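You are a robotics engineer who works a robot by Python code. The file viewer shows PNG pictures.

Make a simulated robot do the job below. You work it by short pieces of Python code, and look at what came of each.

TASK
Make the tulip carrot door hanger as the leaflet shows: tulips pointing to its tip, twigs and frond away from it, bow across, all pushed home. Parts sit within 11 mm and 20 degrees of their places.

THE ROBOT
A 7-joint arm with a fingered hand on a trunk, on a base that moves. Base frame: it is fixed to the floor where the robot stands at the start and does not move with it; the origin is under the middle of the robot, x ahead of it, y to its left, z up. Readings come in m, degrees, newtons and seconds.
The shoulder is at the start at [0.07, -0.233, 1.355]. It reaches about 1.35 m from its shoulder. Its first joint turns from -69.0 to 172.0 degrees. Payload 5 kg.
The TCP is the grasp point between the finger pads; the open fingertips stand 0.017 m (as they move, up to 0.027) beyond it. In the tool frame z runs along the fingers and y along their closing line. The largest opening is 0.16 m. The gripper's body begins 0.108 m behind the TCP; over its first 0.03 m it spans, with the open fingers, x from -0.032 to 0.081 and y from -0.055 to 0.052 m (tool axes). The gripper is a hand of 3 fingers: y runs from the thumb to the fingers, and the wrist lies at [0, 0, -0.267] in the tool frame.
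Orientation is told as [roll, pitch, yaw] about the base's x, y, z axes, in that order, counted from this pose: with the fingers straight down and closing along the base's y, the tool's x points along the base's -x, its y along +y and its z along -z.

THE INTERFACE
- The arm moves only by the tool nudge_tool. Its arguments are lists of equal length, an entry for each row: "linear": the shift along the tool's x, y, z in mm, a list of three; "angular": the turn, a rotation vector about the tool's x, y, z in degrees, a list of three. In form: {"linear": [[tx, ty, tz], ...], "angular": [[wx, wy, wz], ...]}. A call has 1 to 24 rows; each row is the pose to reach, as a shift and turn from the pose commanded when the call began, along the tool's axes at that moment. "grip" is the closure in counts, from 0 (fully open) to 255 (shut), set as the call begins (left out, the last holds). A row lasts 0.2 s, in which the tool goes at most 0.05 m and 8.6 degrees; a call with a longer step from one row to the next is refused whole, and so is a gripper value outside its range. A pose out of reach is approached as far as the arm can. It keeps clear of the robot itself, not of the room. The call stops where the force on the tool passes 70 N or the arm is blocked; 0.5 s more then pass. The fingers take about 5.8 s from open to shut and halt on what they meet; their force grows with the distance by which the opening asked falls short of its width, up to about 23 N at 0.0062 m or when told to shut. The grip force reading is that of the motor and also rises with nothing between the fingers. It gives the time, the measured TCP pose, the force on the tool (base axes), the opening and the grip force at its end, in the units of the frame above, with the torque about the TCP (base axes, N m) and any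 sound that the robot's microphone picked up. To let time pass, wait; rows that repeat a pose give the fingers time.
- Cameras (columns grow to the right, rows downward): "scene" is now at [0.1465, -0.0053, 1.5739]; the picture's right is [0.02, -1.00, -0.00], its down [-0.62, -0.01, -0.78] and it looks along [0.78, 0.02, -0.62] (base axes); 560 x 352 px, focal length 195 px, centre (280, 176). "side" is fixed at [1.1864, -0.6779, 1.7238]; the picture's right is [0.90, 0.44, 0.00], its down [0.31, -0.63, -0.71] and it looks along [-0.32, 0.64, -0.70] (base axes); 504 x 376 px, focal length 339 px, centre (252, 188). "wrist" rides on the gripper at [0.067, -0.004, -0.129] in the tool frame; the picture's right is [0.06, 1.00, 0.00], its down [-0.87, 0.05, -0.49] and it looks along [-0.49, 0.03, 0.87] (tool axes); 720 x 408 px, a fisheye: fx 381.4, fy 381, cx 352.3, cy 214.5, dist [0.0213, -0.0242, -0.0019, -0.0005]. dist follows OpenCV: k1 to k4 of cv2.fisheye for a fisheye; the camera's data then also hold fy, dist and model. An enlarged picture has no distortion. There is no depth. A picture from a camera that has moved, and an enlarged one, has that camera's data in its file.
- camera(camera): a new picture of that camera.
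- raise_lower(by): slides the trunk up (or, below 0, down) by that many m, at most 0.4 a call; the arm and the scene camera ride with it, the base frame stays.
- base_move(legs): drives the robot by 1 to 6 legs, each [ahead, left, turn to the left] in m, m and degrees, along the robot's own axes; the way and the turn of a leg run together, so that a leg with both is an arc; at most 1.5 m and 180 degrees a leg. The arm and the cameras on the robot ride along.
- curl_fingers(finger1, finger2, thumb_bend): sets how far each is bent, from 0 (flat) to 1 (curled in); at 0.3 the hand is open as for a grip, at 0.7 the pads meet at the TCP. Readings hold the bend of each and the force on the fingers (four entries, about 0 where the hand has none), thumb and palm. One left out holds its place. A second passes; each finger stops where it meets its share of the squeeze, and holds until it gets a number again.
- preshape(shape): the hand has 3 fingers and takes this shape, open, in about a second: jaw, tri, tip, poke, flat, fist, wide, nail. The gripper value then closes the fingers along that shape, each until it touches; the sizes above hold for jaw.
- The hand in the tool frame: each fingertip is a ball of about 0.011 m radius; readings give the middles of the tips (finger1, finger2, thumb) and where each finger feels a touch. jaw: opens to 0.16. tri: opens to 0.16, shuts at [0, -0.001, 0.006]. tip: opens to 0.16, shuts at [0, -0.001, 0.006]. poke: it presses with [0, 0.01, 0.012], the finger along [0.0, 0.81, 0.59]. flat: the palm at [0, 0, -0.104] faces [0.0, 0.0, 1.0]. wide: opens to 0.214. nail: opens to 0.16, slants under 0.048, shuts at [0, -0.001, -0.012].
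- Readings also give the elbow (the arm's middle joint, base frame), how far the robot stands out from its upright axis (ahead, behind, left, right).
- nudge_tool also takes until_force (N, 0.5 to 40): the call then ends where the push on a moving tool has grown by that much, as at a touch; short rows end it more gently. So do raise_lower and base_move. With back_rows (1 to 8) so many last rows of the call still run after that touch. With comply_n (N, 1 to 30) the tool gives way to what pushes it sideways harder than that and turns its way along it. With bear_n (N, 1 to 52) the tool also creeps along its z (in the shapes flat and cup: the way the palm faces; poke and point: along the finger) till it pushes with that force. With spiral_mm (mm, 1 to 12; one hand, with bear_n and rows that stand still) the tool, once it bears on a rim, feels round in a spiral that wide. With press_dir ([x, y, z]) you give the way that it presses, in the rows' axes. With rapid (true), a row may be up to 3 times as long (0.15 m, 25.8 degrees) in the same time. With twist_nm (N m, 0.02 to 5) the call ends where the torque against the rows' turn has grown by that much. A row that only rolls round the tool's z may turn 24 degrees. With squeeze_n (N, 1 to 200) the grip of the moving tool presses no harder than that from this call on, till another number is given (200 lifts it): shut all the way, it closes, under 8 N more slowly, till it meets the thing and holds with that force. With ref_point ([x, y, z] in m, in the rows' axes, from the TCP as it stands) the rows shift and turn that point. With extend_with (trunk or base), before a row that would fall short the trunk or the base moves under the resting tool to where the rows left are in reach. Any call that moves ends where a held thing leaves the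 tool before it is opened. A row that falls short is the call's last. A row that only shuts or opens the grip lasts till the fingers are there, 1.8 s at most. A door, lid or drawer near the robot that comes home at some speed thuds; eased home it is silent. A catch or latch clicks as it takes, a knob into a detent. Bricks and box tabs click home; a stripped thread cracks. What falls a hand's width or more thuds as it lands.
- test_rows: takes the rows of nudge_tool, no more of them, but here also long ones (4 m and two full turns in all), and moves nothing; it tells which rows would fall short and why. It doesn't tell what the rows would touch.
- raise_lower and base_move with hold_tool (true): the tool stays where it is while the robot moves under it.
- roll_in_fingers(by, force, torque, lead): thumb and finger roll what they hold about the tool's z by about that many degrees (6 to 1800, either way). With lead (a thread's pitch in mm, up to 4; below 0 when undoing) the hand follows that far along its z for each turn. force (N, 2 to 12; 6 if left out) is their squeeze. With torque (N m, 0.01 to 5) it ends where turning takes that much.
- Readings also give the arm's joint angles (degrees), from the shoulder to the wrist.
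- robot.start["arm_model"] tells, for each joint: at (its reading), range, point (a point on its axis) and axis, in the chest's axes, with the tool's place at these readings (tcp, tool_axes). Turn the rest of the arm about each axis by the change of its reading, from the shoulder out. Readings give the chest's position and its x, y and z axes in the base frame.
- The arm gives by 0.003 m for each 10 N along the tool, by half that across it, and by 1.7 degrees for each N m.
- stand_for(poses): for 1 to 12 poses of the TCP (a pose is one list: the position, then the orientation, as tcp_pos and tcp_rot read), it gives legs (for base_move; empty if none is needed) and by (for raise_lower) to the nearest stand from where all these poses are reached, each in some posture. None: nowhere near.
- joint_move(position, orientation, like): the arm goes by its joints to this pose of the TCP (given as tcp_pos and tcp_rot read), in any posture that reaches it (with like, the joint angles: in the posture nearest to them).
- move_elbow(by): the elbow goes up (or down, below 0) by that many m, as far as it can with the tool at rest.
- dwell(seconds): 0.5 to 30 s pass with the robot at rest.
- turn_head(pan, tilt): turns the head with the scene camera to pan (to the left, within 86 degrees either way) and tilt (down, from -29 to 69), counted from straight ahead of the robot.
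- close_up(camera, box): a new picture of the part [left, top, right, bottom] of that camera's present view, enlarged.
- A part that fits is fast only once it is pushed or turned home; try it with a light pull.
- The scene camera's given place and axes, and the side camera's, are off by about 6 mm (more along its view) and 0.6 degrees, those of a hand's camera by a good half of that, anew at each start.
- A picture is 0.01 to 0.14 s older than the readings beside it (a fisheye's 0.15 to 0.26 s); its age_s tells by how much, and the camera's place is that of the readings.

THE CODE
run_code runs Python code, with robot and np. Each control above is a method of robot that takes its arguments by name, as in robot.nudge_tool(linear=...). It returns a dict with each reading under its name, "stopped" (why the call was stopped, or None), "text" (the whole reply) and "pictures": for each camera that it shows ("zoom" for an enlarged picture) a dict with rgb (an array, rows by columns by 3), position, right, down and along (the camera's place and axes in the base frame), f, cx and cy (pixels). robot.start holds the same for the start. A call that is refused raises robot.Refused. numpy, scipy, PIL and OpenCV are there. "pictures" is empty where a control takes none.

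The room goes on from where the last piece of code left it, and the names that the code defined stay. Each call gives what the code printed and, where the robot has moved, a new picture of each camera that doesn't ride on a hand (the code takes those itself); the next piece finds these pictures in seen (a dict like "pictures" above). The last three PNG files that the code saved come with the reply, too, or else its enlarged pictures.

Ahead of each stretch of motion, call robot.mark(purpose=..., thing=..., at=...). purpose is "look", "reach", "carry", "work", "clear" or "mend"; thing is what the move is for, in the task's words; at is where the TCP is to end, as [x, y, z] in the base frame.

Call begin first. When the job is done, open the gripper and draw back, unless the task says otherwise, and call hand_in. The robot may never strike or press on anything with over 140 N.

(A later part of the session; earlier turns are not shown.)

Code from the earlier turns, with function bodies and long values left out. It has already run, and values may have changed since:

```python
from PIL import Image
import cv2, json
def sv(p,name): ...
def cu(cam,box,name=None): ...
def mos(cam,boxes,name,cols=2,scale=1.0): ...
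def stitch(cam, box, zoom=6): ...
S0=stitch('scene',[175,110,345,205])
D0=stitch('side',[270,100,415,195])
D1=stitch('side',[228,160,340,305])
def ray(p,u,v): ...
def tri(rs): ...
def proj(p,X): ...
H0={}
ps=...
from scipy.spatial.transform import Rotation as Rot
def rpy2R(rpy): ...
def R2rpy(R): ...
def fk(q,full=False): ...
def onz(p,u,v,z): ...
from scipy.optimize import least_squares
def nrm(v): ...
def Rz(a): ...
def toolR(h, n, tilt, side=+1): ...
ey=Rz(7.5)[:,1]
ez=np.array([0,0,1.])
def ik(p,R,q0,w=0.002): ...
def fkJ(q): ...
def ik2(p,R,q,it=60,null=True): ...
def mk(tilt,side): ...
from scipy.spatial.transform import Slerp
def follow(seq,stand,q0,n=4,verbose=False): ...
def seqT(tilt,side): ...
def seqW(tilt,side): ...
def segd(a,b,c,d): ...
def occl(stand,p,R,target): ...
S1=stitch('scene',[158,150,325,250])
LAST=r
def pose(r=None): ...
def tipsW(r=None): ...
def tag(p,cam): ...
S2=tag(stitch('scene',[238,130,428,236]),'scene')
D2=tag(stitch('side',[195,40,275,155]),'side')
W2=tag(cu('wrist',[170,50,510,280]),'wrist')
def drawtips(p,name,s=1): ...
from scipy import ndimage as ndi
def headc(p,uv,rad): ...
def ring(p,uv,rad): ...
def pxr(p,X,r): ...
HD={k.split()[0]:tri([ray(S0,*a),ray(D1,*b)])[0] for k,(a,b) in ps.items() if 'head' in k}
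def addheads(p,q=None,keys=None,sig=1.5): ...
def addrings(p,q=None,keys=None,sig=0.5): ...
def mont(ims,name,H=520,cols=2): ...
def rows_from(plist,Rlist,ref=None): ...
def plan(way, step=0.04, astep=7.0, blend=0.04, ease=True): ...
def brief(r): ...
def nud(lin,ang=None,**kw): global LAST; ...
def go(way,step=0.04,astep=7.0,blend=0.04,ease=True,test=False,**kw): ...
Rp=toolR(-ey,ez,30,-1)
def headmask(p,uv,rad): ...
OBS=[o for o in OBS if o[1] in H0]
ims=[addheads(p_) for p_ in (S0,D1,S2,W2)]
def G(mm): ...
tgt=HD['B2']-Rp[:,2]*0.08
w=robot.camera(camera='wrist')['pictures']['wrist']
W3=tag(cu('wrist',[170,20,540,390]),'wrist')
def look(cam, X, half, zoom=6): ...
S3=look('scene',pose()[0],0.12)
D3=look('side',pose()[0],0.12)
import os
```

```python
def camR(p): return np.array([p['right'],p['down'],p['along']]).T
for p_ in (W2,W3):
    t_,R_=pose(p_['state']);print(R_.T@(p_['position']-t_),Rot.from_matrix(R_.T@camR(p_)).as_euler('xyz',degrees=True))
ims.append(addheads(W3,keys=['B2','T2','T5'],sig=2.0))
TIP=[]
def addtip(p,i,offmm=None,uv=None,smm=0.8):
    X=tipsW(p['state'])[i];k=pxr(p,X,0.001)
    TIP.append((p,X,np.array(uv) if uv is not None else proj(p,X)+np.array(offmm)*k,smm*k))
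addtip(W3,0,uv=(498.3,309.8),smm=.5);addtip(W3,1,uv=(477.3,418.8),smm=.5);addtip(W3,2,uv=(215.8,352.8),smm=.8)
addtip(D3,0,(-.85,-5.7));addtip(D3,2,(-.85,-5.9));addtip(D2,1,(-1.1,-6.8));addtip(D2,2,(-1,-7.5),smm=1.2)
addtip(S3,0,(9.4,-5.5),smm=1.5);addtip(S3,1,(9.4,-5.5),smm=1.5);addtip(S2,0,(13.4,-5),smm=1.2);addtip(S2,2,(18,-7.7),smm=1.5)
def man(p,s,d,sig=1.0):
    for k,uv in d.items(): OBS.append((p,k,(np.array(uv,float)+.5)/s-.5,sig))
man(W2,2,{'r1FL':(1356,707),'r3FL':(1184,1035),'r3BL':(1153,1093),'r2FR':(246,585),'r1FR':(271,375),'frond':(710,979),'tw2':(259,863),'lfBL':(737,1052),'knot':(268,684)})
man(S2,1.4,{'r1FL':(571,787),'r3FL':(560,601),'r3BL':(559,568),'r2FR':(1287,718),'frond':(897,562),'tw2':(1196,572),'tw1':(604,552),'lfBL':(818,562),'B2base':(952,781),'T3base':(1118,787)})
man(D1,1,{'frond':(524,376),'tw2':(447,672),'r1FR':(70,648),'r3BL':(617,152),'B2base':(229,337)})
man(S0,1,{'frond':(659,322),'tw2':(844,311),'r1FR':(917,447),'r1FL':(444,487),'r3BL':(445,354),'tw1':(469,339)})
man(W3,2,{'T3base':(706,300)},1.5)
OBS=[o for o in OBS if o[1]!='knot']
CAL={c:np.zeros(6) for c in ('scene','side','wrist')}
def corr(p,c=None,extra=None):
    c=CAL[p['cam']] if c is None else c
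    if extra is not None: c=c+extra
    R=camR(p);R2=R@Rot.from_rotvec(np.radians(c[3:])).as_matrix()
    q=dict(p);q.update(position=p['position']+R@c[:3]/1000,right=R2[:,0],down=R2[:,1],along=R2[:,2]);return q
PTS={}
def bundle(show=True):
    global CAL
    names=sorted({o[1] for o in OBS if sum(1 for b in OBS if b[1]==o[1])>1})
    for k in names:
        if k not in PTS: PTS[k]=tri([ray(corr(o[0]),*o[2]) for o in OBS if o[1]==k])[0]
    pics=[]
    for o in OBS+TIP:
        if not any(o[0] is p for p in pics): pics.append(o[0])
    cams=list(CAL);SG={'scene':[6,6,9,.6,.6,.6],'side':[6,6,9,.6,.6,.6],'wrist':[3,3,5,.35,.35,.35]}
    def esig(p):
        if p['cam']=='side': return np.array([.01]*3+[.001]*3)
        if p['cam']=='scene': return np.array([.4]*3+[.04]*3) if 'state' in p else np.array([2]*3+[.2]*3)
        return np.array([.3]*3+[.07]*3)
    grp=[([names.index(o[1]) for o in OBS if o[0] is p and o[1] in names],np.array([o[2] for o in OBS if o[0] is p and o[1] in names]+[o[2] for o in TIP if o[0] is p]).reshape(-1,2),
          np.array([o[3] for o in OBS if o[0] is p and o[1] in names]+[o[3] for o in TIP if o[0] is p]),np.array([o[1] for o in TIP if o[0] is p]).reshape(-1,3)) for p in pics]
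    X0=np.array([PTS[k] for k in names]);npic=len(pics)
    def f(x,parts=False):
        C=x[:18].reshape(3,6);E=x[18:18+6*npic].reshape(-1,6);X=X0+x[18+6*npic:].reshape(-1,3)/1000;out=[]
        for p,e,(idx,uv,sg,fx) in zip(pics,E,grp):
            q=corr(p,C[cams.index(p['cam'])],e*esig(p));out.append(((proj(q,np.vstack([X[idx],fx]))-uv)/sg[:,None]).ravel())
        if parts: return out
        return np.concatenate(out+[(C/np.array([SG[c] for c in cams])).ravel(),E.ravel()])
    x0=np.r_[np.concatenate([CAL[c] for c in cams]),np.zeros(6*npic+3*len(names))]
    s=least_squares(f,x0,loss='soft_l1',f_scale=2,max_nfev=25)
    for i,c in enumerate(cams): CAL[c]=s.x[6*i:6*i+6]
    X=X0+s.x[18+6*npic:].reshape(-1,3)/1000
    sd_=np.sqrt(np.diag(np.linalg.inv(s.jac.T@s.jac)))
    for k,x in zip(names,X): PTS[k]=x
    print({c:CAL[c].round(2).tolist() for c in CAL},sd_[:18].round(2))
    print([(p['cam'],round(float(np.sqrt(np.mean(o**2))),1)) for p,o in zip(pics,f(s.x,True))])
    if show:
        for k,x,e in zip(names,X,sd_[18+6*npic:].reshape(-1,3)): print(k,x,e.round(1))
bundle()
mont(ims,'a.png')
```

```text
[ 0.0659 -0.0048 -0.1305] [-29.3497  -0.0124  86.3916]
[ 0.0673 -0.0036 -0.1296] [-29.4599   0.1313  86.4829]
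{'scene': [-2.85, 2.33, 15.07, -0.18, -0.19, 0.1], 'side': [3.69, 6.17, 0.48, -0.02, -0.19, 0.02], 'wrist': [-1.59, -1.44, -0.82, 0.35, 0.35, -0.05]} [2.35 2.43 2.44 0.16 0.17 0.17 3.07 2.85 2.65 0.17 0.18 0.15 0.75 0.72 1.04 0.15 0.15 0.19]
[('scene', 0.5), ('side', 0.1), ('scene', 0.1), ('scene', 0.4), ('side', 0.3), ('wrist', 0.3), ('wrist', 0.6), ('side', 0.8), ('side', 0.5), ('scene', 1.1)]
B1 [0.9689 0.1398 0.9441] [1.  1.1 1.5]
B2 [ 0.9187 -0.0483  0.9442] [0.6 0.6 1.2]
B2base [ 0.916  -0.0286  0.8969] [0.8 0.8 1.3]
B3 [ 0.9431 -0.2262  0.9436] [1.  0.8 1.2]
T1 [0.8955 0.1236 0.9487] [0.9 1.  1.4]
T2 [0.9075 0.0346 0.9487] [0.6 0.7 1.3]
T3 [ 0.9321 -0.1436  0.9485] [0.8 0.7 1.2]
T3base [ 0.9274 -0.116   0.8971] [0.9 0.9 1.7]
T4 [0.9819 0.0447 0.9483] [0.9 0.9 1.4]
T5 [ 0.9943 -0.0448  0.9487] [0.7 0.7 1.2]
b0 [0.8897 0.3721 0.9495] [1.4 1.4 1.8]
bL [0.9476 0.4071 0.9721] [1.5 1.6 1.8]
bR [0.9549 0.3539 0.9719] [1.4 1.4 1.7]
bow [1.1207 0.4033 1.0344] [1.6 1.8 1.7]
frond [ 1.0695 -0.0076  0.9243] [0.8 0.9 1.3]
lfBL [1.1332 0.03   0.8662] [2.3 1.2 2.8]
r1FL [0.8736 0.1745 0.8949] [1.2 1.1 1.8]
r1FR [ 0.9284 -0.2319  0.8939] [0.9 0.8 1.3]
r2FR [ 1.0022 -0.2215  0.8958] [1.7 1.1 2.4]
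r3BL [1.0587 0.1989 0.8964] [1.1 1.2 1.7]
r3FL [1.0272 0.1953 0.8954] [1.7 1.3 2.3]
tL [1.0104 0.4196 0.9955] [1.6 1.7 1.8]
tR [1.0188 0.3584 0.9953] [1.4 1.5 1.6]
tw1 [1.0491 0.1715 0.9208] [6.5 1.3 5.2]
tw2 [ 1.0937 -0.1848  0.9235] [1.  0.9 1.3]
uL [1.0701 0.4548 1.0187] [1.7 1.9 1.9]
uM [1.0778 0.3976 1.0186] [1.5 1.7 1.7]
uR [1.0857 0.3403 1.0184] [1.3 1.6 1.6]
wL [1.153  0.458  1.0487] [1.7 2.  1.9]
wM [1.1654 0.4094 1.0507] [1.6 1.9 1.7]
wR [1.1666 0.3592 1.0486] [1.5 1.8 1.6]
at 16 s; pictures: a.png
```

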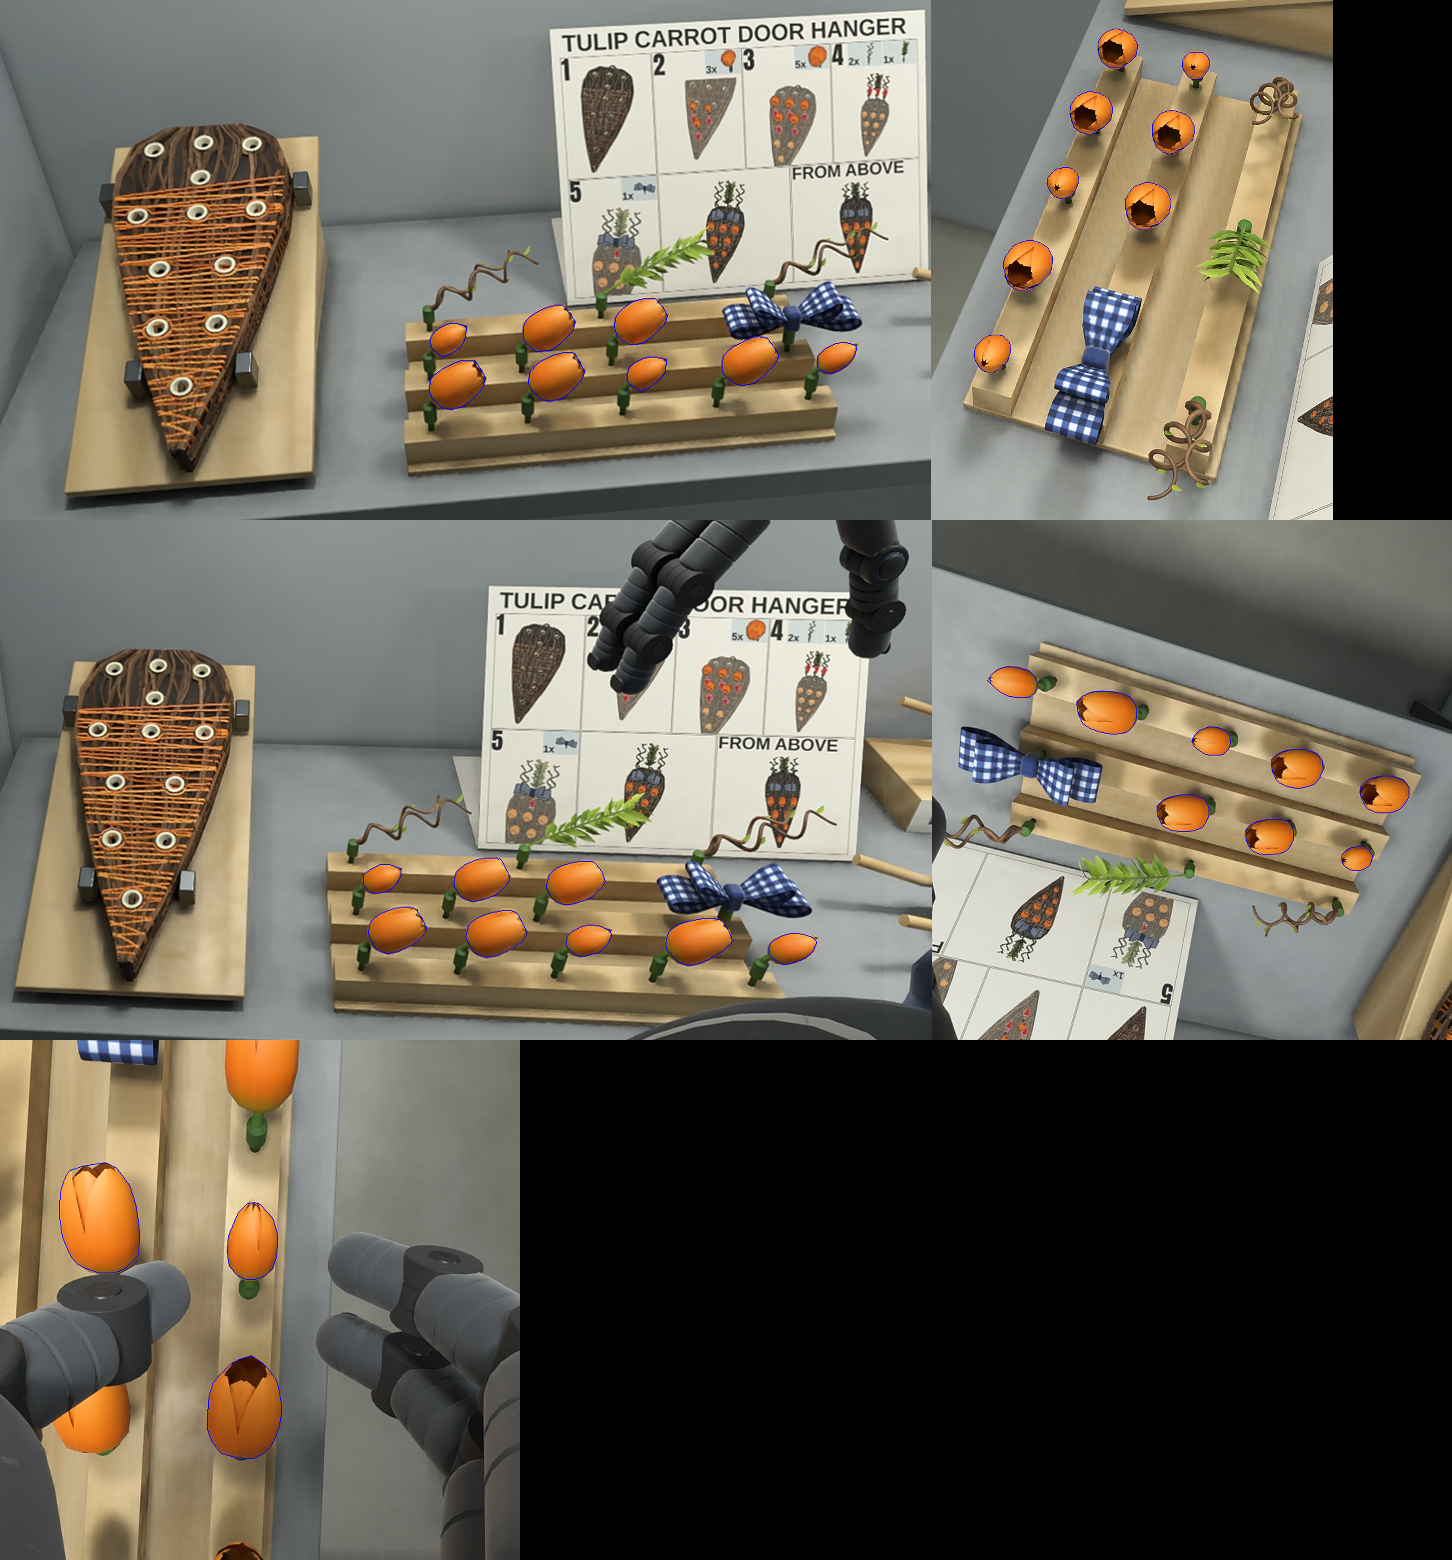

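```python
ex=Rz(7.75)[:,0];ey=Rz(7.75)[:,1]
cu_=np.cos(np.radians(20))*ex+np.sin(np.radians(20))*ez;cn=np.cross(cu_,ey)
RM=Rz(7.75)
for k in list(HD)+['frond','tw1','tw2','B2base','T3base','r1FL','r1FR','r3FL','r3BL']: print(k,(RM.T@PTS[k]*1000).round(1))
def ortho(p,O,a,b,ra,rb,s=10,grid=10):
    q=corr(p);A,B=np.meshgrid(np.arange(ra[0],ra[1],1/s),np.arange(rb[1],rb[0],-1/s))
    X=O+A.reshape(-1,1)/1000*a+B.reshape(-1,1)/1000*b;uv=proj(q,X).astype(np.float32)
    im=cv2.remap(p['rgb'],uv[:,0].reshape(A.shape),uv[:,1].reshape(A.shape),cv2.INTER_CUBIC)
    ov=im.copy()
    for v in range(int(np.ceil(ra[0]/grid))*grid,int(ra[1]),grid):
        x=int((v-ra[0])*s);cv2.line(ov,(x,0),(x,im.shape[0]),(255,255,255) if v else (255,0,255),1);cv2.putText(im,str(v),(x+2,14),0,.45,(0,255,255),1);cv2.putText(ov,str(v),(x+2,14),0,.45,(0,255,255),1)
    for v in range(int(np.ceil(rb[0]/grid))*grid,int(rb[1]),grid):
        y=int((rb[1]-v)*s);cv2.line(ov,(0,y),(im.shape[1],y),(255,255,255) if v else (255,0,255),1);cv2.putText(im,str(v),(2,y-2),0,.45,(0,255,255),1);cv2.putText(ov,str(v),(2,y-2),0,.45,(0,255,255),1)
    return cv2.addWeighted(im,.6,ov,.4,0)
ZR=0.896
r1=np.mean([ex@PTS[k] for k in ('T1','T2','B2','T3','B3')]);r2=np.mean([ex@PTS[k] for k in ('B1','T4','T5')]);r3=2*r2-r1
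O=r1*ex+(ey@PTS['B2base'])*ey+ZR*ez
Image.fromarray(ortho(S3,O,-ey,ez,(-105,50),(-10,85))).save('a.png')
Image.fromarray(np.vstack([ortho(S2,r3*ex+(ey@PTS[k])*ey+ZR*ez,-ey,ez,(-15,135),(-10,100),s=6) for k in ('tw1','frond')])).save('b.png')
Image.fromarray(ortho(W3,PTS['B2'],ex,-ey*np.cos(.52)+ez*np.sin(.52),(-30,110),(-40,45))).save('c.png')
```

```text
T1 [904.    1.8 948.7]
T2 [903.9 -88.1 948.7]
B2 [ 903.8 -171.8  944.2]
T3 [ 904.2 -268.   948.5]
B3 [ 904.  -351.3  943.6]
B1 [978.9   7.9 944.1]
T4 [979.  -88.1 948.3]
T5 [ 979.2 -178.5  948.7]
frond [1058.7 -151.7  924.3]
tw1 [1062.6   28.4  920.8]
tw2 [1058.8 -330.6  923.5]
B2base [ 903.8 -151.9  896.9]
T3base [ 903.3 -240.   897.1]
r1FL [889.2  55.1 894.9]
r1FR [ 888.6 -354.9  893.9]
r3FL [1044.2   55.   895.4]
r3BL [1075.8   54.4  896.4]
at 16 s; pictures: a.png, b.png, c.png
```

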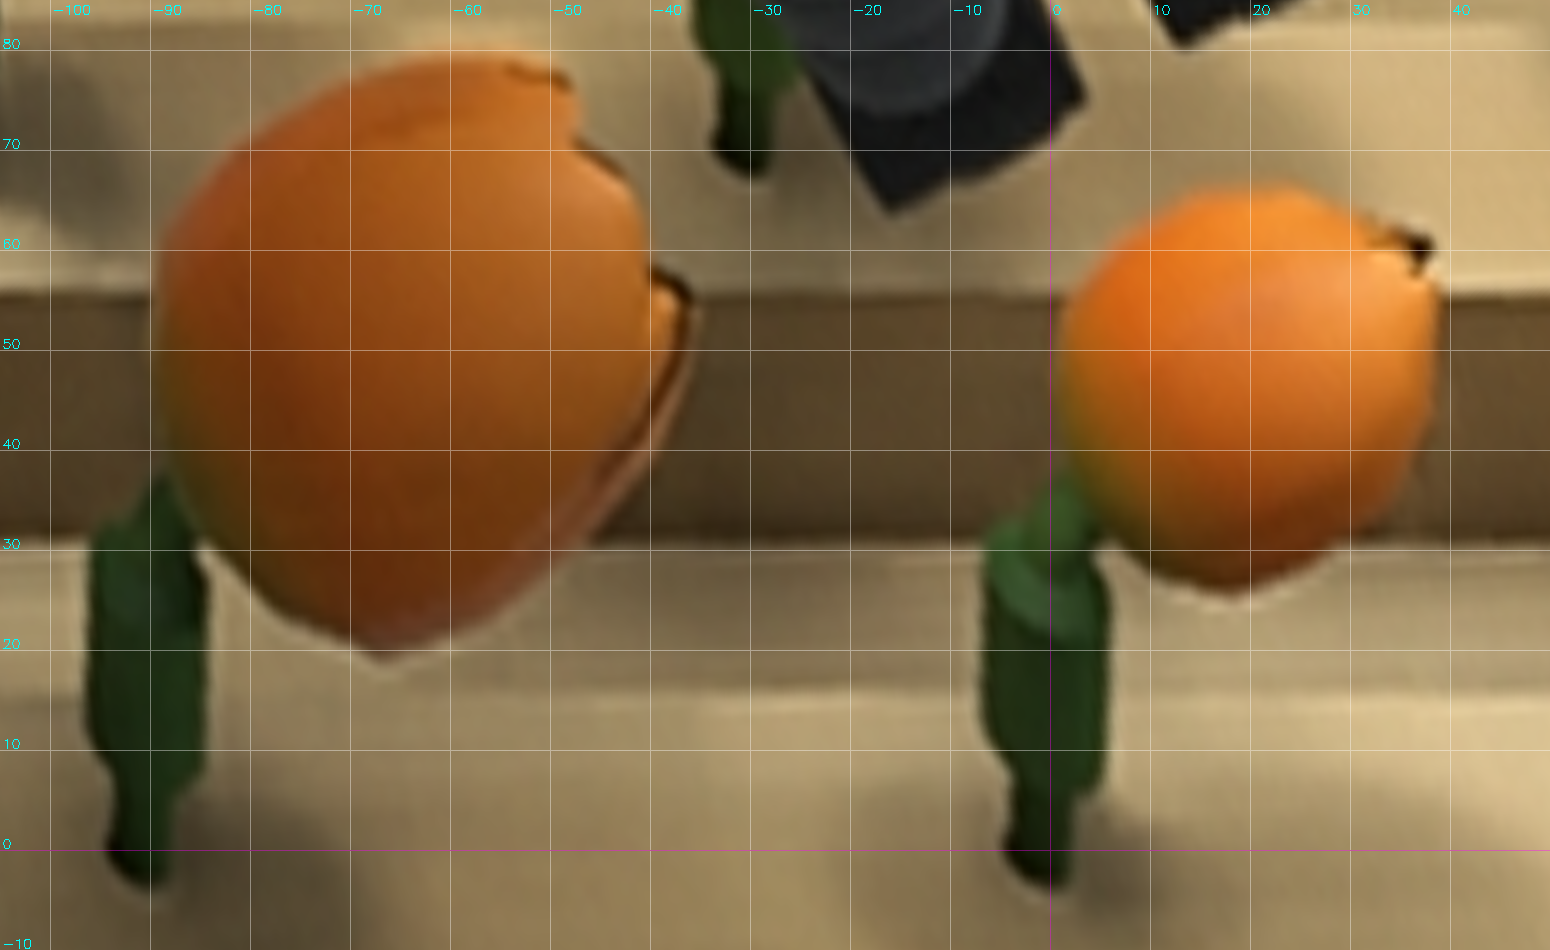

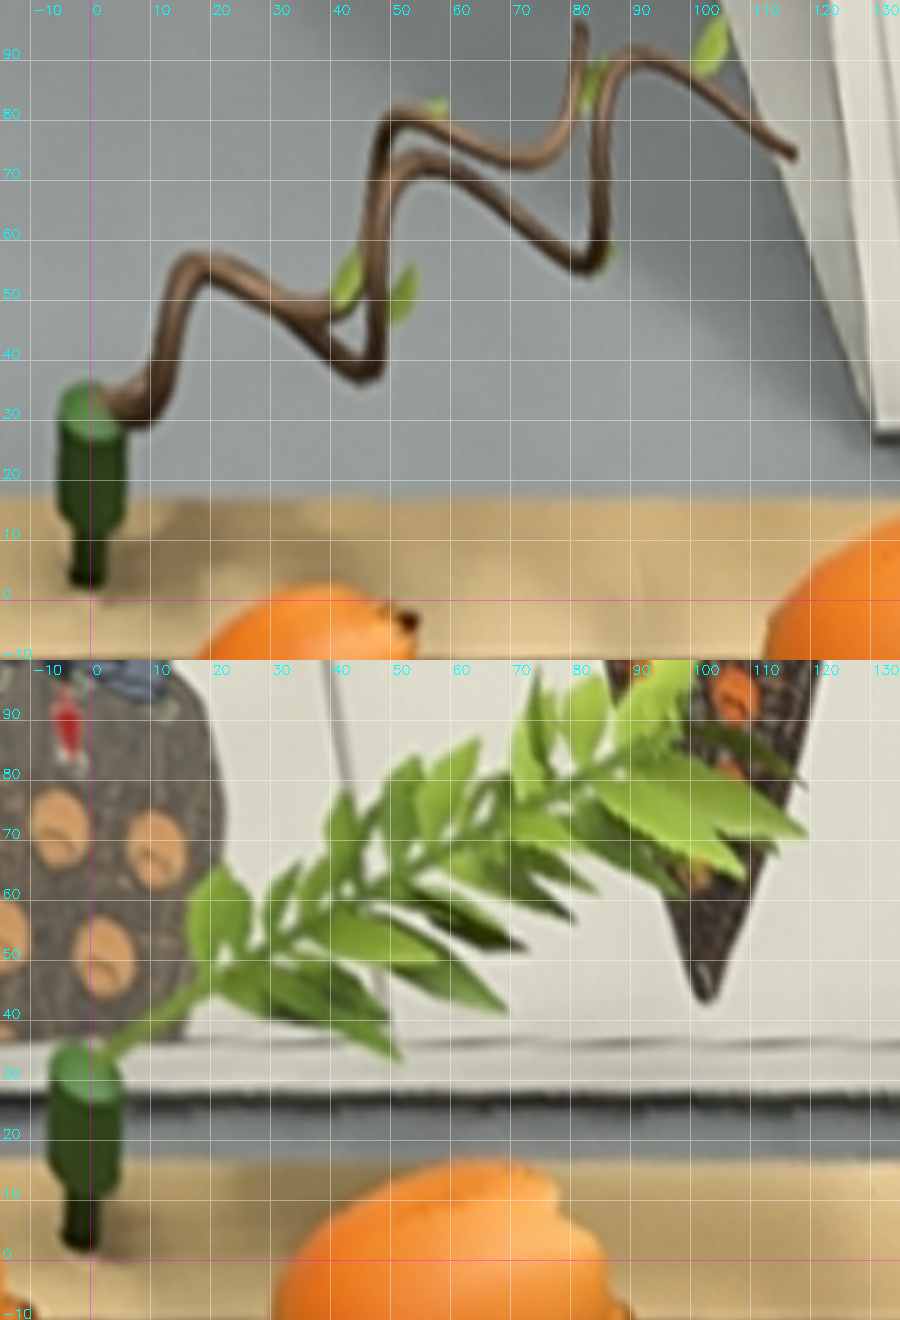

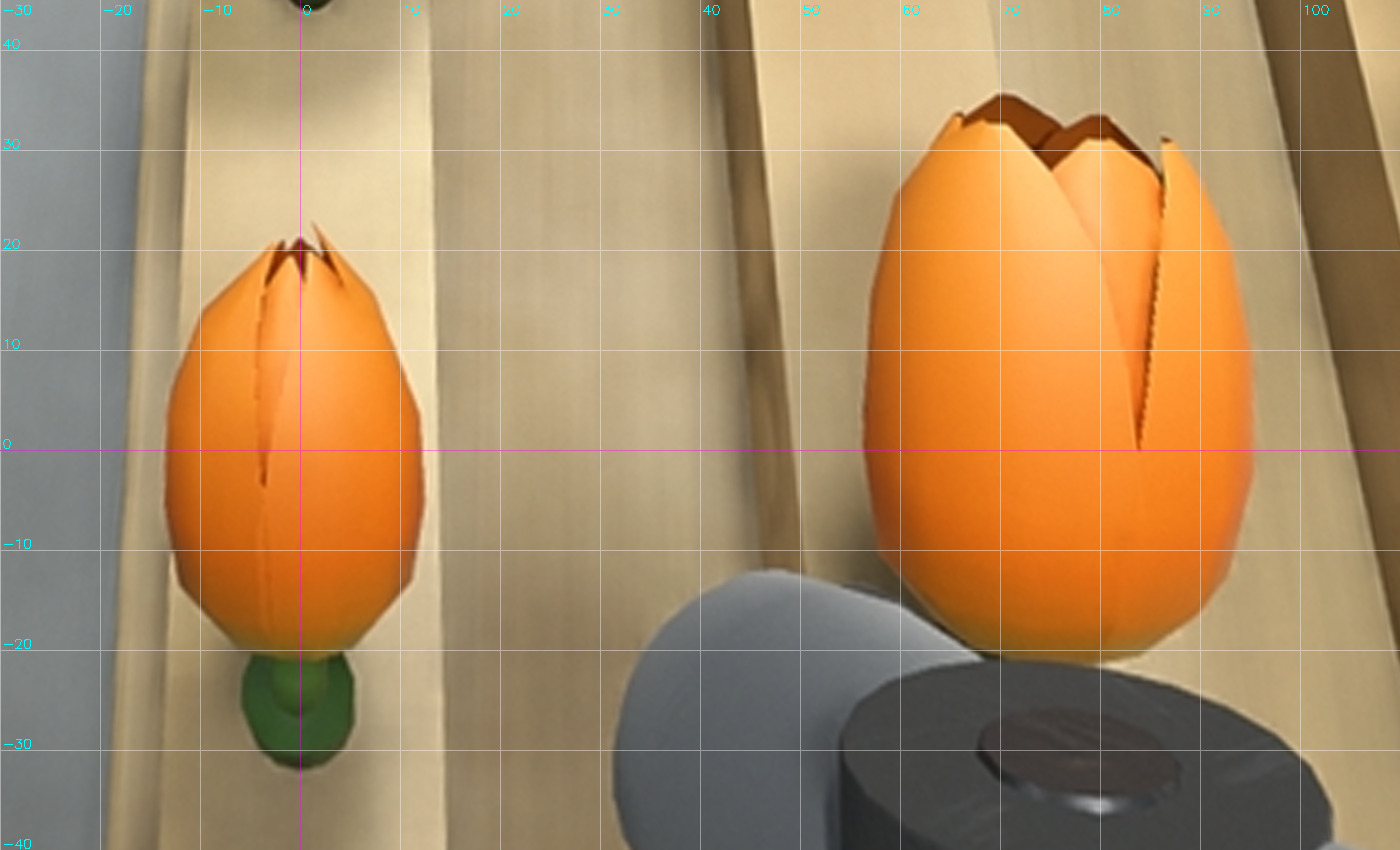

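```python
HE=[]
def wcam():
    w=robot.camera(camera='wrist')['pictures']['wrist'];t_,R_=pose()
    v=np.r_[R_.T@(w['position']-t_)*1000,Rot.from_matrix(R_.T@camR(w)).as_euler('xyz',degrees=True)]
    if not HE or np.abs(HE[-1]-v).max()>1e-6: HE.append(v)
    return tag(w,'wrist')
for p_ in (W2,W3):
    t_,R_=pose(p_['state']);HE.append(np.r_[R_.T@(p_['position']-t_)*1000,Rot.from_matrix(R_.T@camR(p_)).as_euler('xyz',degrees=True)])
Rp=toolR(-ey,ez,30,-1)
tgt=PTS['B2']-Rp@np.array([0.0005,-0.001,0.0055])
robot.mark(purpose='reach',thing='tulip bud',at=tgt.tolist())
go([(tgt,Rp)],step=0.025,grip=G(36))
wcam();print(np.array(HE))
def views(X=None,half=0.06,name='a.png',marks=(),whalf=0.05,H=620):
    X=pose()[0] if X is None else X
    V=[look('wrist',pose()[0]+pose()[1][:,2]*0.01,whalf),look('scene',X,half),look('side',X,half)]
    ims=[]
    for p in V:
        s=H/p['rgb'].shape[0];im=cv2.resize(p['rgb'],None,fx=s,fy=s,interpolation=cv2.INTER_CUBIC);q=corr(p)
        for M in marks:
            uv=(proj(q,M)+.5)*s-.5;cv2.circle(im,tuple(int(round(c*16)) for c in uv),3*16,(0,255,255),1,cv2.LINE_AA,4)
        ims.append(im)
    mont(ims,name,H=H,cols=3);return V
V=views(marks=list(tipsW())+[PTS['B2']])
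```

```text
clock 17.5; tcp_pos [0.9154, -0.0464, 0.9487]; tcp_rot [0.1, 29.9, 97.8]; wrist_force [0.1, 0.6, 0.4]; moment [0.0, 0.01, 0.0]; finger_gap 0.0361; grip_force 0.1; finger forces [0.0, 0.0, 0.0, 0.0, 0.0, 0.0]; fingertips [[0.015, 0.0278, 0.006], [-0.015, 0.0274, 0.0065], [-0.0005, -0.0301, 0.0051]]; joint angles [-6.6, 119.7, -40.0, 122.1, -65.6, -1.4, -10.4] | stopped None ["joints allow a turn about the tool's z of: [180.0, -160.0]"]
   err mm [-1.9 -1.1 -0.1] deg [0.1 0.1 0. ]
[[  65.9304   -4.7544 -130.5228  -29.3497   -0.0124   86.3916]
 [  67.3349   -3.5548 -129.643   -29.4599    0.1313   86.4829]
 [  66.3499   -4.5703 -129.4646  -29.4068    0.0379   86.4947]]
at 17 s; pictures: scene, side, a.png
```

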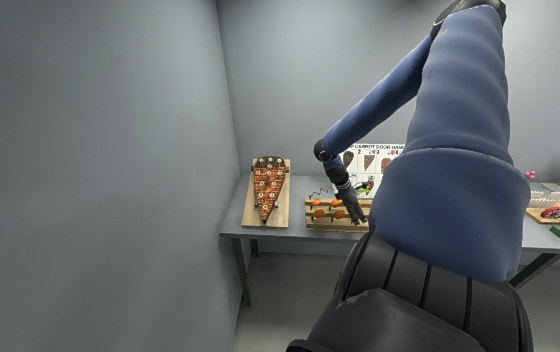

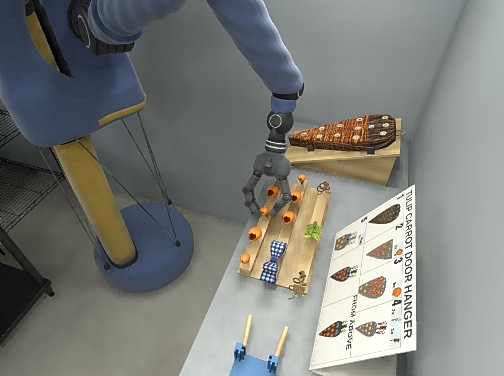

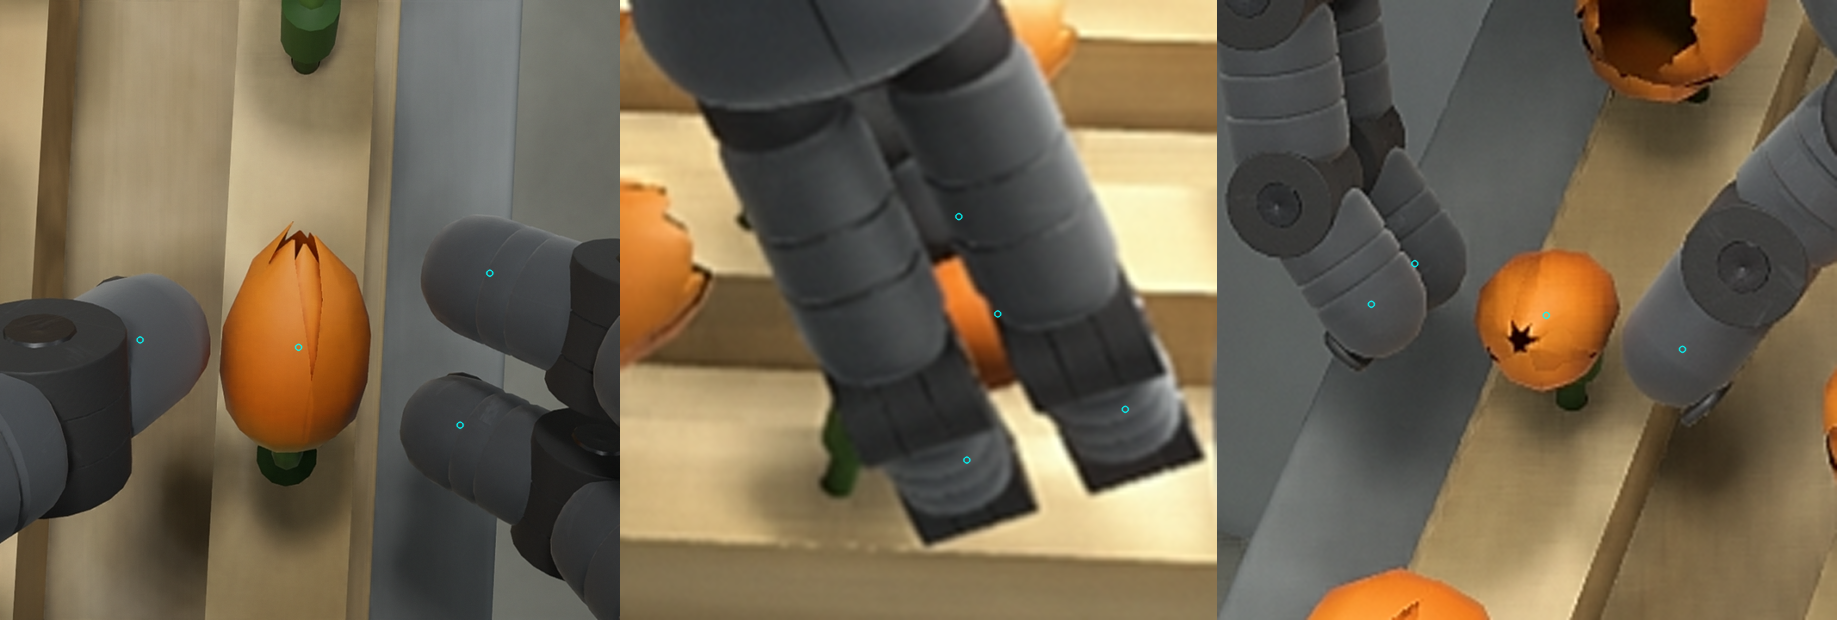

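```python
nud([[-1.2,-3.0,0]]*3,grip=255)
wcam();print(np.array(HE[-1]));print(LAST['text'])
V=views(marks=list(tipsW())+[PTS['B2']])
```

```text
clock 18.5; tcp_pos [0.919, -0.044, 0.9483]; tcp_rot [0.0, 29.9, 97.8]; wrist_force [0.0, -0.7, 0.7]; moment [0.0, -0.01, 0.0]; finger_gap 0.018; grip_force 18.8; finger forces [1.5, 0.5, 0.1, 0.0, 1.8, 0.0]; fingertips [[0.0149, 0.0193, 0.0067], [-0.0151, 0.0205, 0.0064], [-0.0005, -0.0237, 0.0059]]; joint angles [-6.7, 119.5, -39.6, 121.7, -65.8, -1.2, -10.6] | stopped None ['mean force: [0.09, 0.24, 0.09]', 'touch: [[0.0101, 0.0114, 0.0094], [-0.0093, 0.0137, 0.0075], [0.0008, -0.0121, 0.0044]]', "joints allow a turn about the tool's z of: [180.0, -160.0]"]
[  67.3306   -3.4852 -129.7     -29.438     0.0606   86.4107]
clock: 18.5
tcp_pos: [0.919, -0.044, 0.9483]
tcp_rot: [0.0, 29.9, 97.8]
wrist_force: [0.0, -0.7, 0.7]
mean force: [0.09, 0.24, 0.09]
moment: [0.0, -0.01, 0.0]
finger_gap: 0.018
grip_force: 18.8
shape: tip
bend: [0.66, 0.65, 0.65]
finger forces: [1.5, 0.5, 0.1, 0.0, 1.8, 0.0]
fingertips: [[0.0149, 0.0193, 0.0067], [-0.0151, 0.0205, 0.0064], [-0.0005, -0.0237, 0.0059]]
touch: [[0.0101, 0.0114, 0.0094], [-0.0093, 0.0137, 0.0075], [0.0008, -0.0121, 0.0044]]
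joint angles: [-6.7, 119.5, -39.6, 121.7, -65.8, -1.2, -10.6]
elbow: [0.8161, -0.114, 1.6059]
joints allow a turn about the tool's z of: [180.0, -160.0]
trunk travel left (down, up): [-0.745, 0.195]
robot x, y, heading: [0.1028, 0.1054, 63.1]
stands out: [0.463, 0.28, 0.28, 0.853]
chest position: [0.11, 0.1013, 1.3544]
chest axes: [[0.4514, 0.8923, -0.0017], [-0.8923, 0.4514, 0.0062], [0.0063, -0.0013, 1.0]]
head pan, tilt: [-52.1, 33.0]
at 18 s; pictures: scene, side, a.png
```

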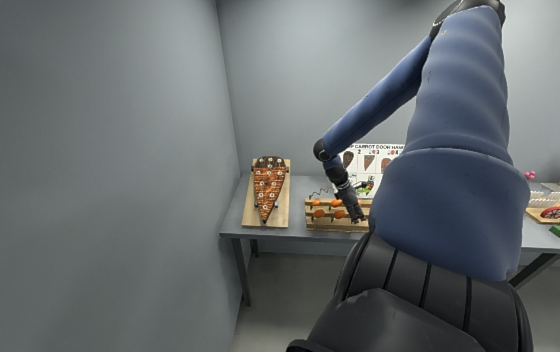

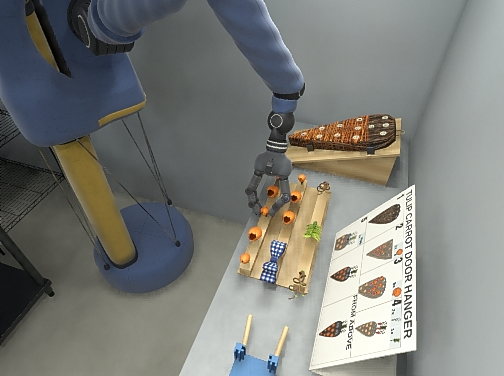

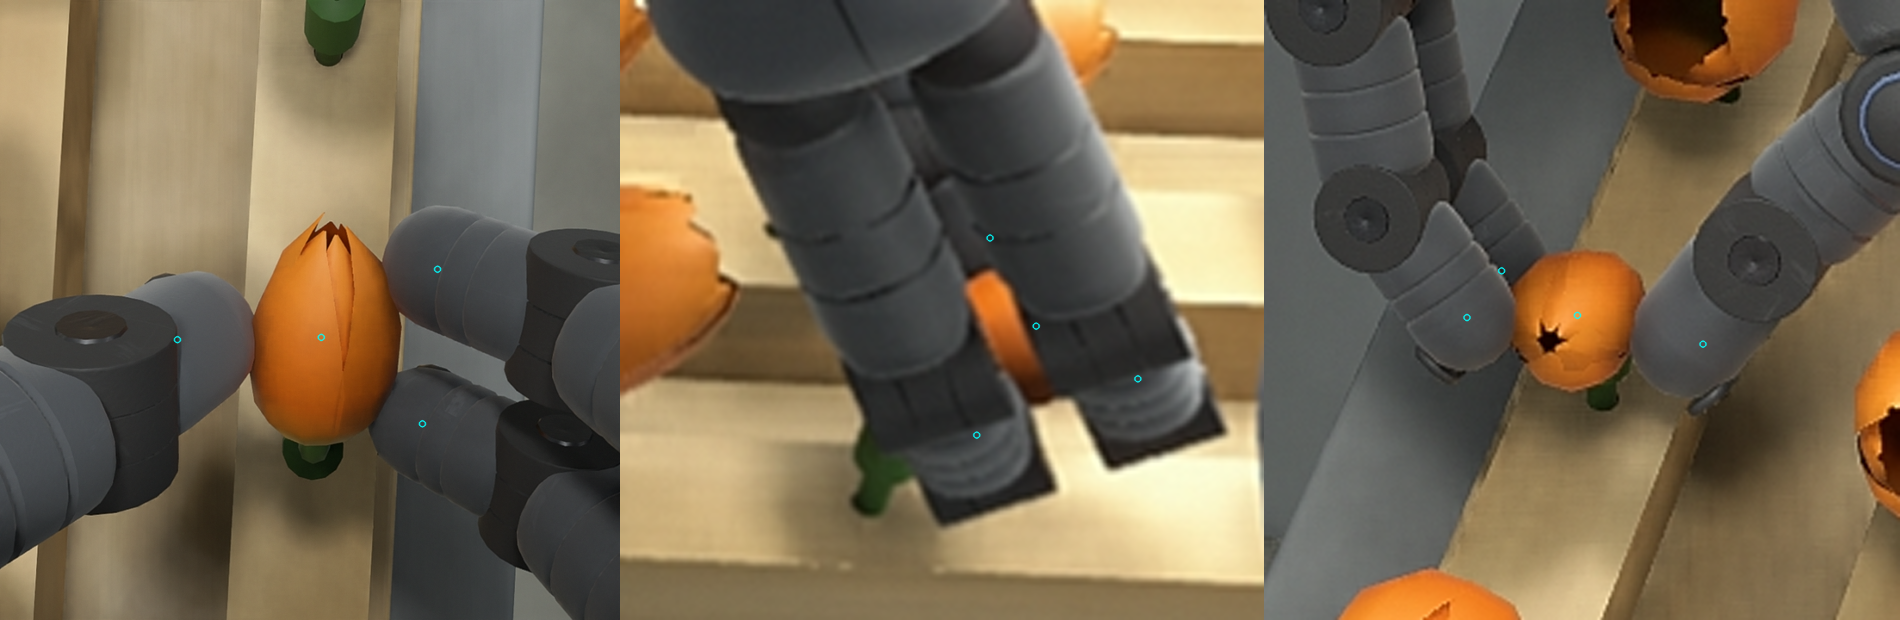

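```python
pg,Rg=pose()
base=PTS['B2']+ey*0.0205;base[2]=ZR
axis_t=Rg.T@ez;base_t=Rg.T@(base-pg);print(axis_t,base_t)
robot.mark(purpose='carry',thing='tulip bud',at=(PTS['b0']+cn*0.04-cu_*0.017).tolist())
go([(pg+ez*0.03,Rg),(pg+ez*0.11,Rg)],step=0.015,blend=0.0)
wcam();print(HE[-1])
p,R=pose()
V=views(X=p-ez*0.03,marks=[p+R@(base_t+axis_t*s) for s in (0.0275,0.011,0,-0.01,-0.02)])
```

```text
[ 0.4985  0.     -0.8669] [-0.0402  0.0009  0.0372]
clock 20.7; tcp_pos [0.9196, -0.0427, 1.06]; tcp_rot [0.0, 29.8, 97.7]; wrist_force [0.1, -0.3, 0.7]; moment [-0.01, -0.03, -0.02]; finger_gap 0.0188; grip_force 22.5; finger forces [9.5, 10.1, 0.0, 0.0, 20.1, 0.1]; fingertips [[0.0149, 0.0188, 0.0067], [-0.0146, 0.0192, 0.0059], [0.0, -0.0189, 0.0036]]; joint angles [0.2, 129.8, -40.7, 124.7, -66.9, 7.7, -13.9] | stopped None ['touch: [[0.0105, 0.0125, 0.0072], [-0.0115, 0.0129, 0.0064], [0.0, -0.0114, 0.0032]]', "joints allow a turn about the tool's z of: [180.0, -160.0]"]
   err mm [0.6 1.3 1.7] deg [ 0.1  0.  -0.1]
[  65.4378   -2.2664 -128.4669  -29.4477    0.0592   86.4429]
at 21 s; pictures: scene, side, a.png
```

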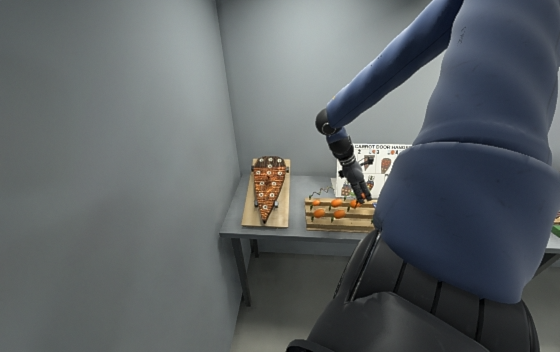

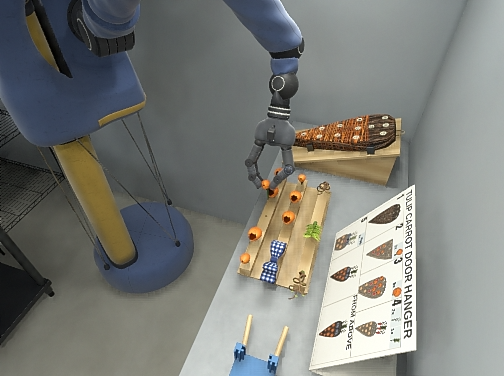

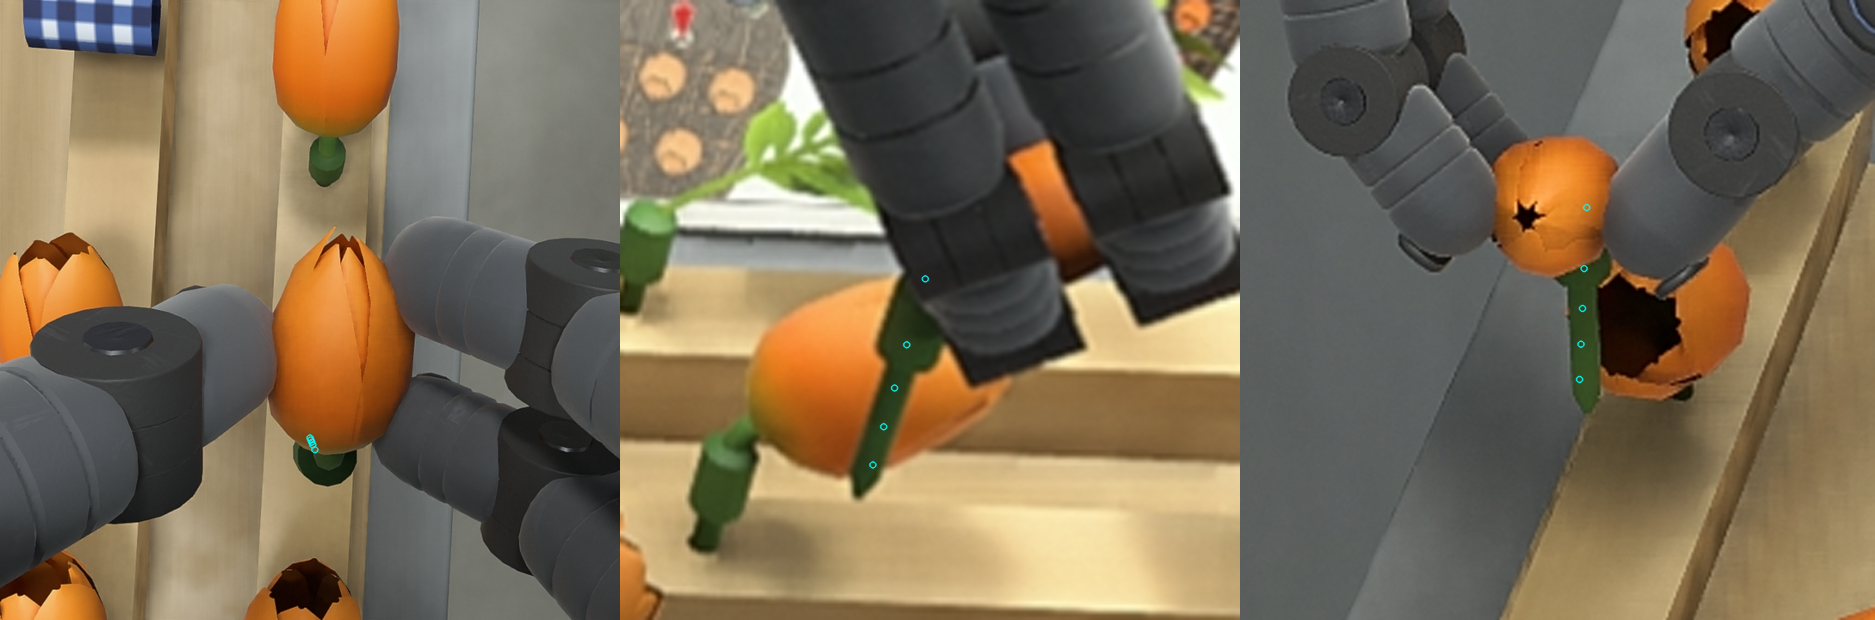

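```python
def pose(r=None):
    r=r or LAST
    if 'best' in r: return r['best'][0].copy(),r['best'][1].copy()
    return np.array(r['tcp_pos'],float),rpy2R(r['tcp_rot'])
def wcam():
    w=robot.camera(camera='wrist')['pictures']['wrist']
    if 'best' not in LAST:
        t_,R_=pose()
        HE.append(np.r_[R_.T@(w['position']-t_)*1000,Rot.from_matrix(R_.T@camR(w)).as_euler('xyz',degrees=True)])
        m=np.mean(HE,0);R2=Rot.from_matrix(camR(w))*Rot.from_euler('xyz',m[3:],degrees=True).inv()
        Rm=Rot.concatenate([R2,Rot.from_matrix(R_)]).mean().as_matrix()
        LAST['best']=((t_+w['position']-Rm@m[:3]/1000)/2,Rm)
    return tag(w,'wrist')
def nud(lin,ang=None,**kw):
    global LAST
    if ang is None: ang=[[0,0,0]]*len(lin)
    r=robot.nudge_tool(linear=np.array(lin,float).tolist(),angular=np.array(ang,float).tolist(),**kw);LAST=dict(r);brief(r);wcam();return LAST
HE.pop();wcam()
def pinline(p,tip,ax,s0=7,s1=33,wd=9):
    q=corr(p);lat=nrm(np.cross(ax,tip-q['position']))
    A,B=np.meshgrid(np.arange(-wd,wd+.01,.25),np.arange(-8,s1,.5))
    uv=proj(q,tip+A.reshape(-1,1)/1000*lat+B.reshape(-1,1)/1000*ax).astype(np.float32)
    im=cv2.remap(p['rgb'],uv[:,0].reshape(A.shape),uv[:,1].reshape(A.shape),cv2.INTER_LINEAR).astype(float)
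    m=(im[...,1]>1.04*im[...,0]+1)&(im[...,1]>1.25*im[...,2]+2)&(im[...,1]<135)
    m=ndi.binary_opening(m,iterations=2);l,n=ndi.label(m)
    m=l==np.argmax(ndi.sum(m,l,range(1,n+1)))+1
    wdt=m.sum(1)*.25;c=(m*A).sum(1)/np.maximum(m.sum(1),1);b=B[:,0]
    ok=(wdt>3.8)&(wdt<7.8)
    k=np.polyfit(b[ok],c[ok],1)
    for _ in range(2):
        ok&=np.abs(np.polyval(k,b)-c)<0.6;k=np.polyfit(b[ok],c[ok],1)
    b0=b[wdt>0.5].min()-0.5
    P=lambda s:tip+(np.polyval(k,s)*lat+s*ax)/1000
    return q['position'],P(b0),P(30),(int(ok.sum()),round(float(np.median(wdt[ok])),1),b0)
def fitpin(V,tip,ax,**kw):
    Ls=[pinline(p,tip,ax,**kw) for p in V[1:]]
    ns=[nrm(np.cross(a-o,b-o)) for o,a,b,_ in Ls];d=nrm(np.cross(*ns));d*=np.sign(d@ax)
    x,e=tri([(o,nrm(a-o)) for o,a,b,_ in Ls])
    x=np.linalg.solve(np.array(ns+[d]),[ns[0]@Ls[0][0],ns[1]@Ls[1][0],d@x])
    print('pin fit',[L[3] for L in Ls],e,'shift mm',((x-tip)*1000).round(1),'turn',np.degrees(np.arccos(min(1,d@ax))).round(1))
    return x,d
def show(V,marks=(),name='a.png',H=620,marks2=()):
    ims=[]
    for p in V:
        s=H/p['rgb'].shape[0];im=cv2.resize(p['rgb'],None,fx=s,fy=s,interpolation=cv2.INTER_CUBIC);q=corr(p)
        for Ms,col in ((marks,(0,255,255)),(marks2,(255,0,255))):
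            for M in Ms:
                uv=(proj(q,M)+.5)*s-.5;cv2.circle(im,tuple(int(round(c*16)) for c in uv),3*16,col,1,cv2.LINE_AA,4)
        ims.append(im)
    mont(ims,name,H=H,cols=3);return [i.shape[1] for i in ims]
p,R=pose()
tip,ax=fitpin(V,p+R@(base_t-axis_t*0.029),R@axis_t)
tip_t=R.T@(tip-p);ax_t=R.T@ax;print(tip_t,ax_t)
show(V,[tip+ax*s for s in (0,.01,.02,.03,.04,.056)])
def frame(h,n):
    n=nrm(n);h=nrm(h-n*(h@n));return np.array([h,np.cross(n,h),n]).T
def placepose(hole,h,height,tip_t,ax_t,h_t):
    R=frame(h,cn)@frame(np.array(h_t,float),ax_t).T
    return PTS[hole]+cn*height-R@tip_t,R
h_t=np.array([1,0.03,0])
pq,Rq=placepose('b0',-cu_,0.012,tip_t,ax_t,h_t);print(pq,R2rpy(Rq))
def slerp(Ra,Rb,s): return Slerp([0,1],Rot.from_matrix([Ra,Rb]))(s).as_matrix()
go([(pq+cn*0.045,Rq),(pq,Rq)],test=True)
```

```text
pin fit [(41, 4.0, np.float64(2.0)), (60, 5.5, np.float64(-0.5))] [0.1, 0.1] shift mm [2.3 0.5 0.1] turn 2.8
[-0.0547 -0.0015  0.0622] [ 0.5184  0.0432 -0.854 ]
[0.8448 0.3638 1.0324] [ 2.1941 11.2374  9.501 ]
16 every row is in reach
fingertips at the last pose, as now bent (base frame): [[0.825, 0.379, 1.029], [0.854, 0.384, 1.023], [0.846, 0.344, 1.026]]
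at 21 s; pictures: scene, side, a.png
```

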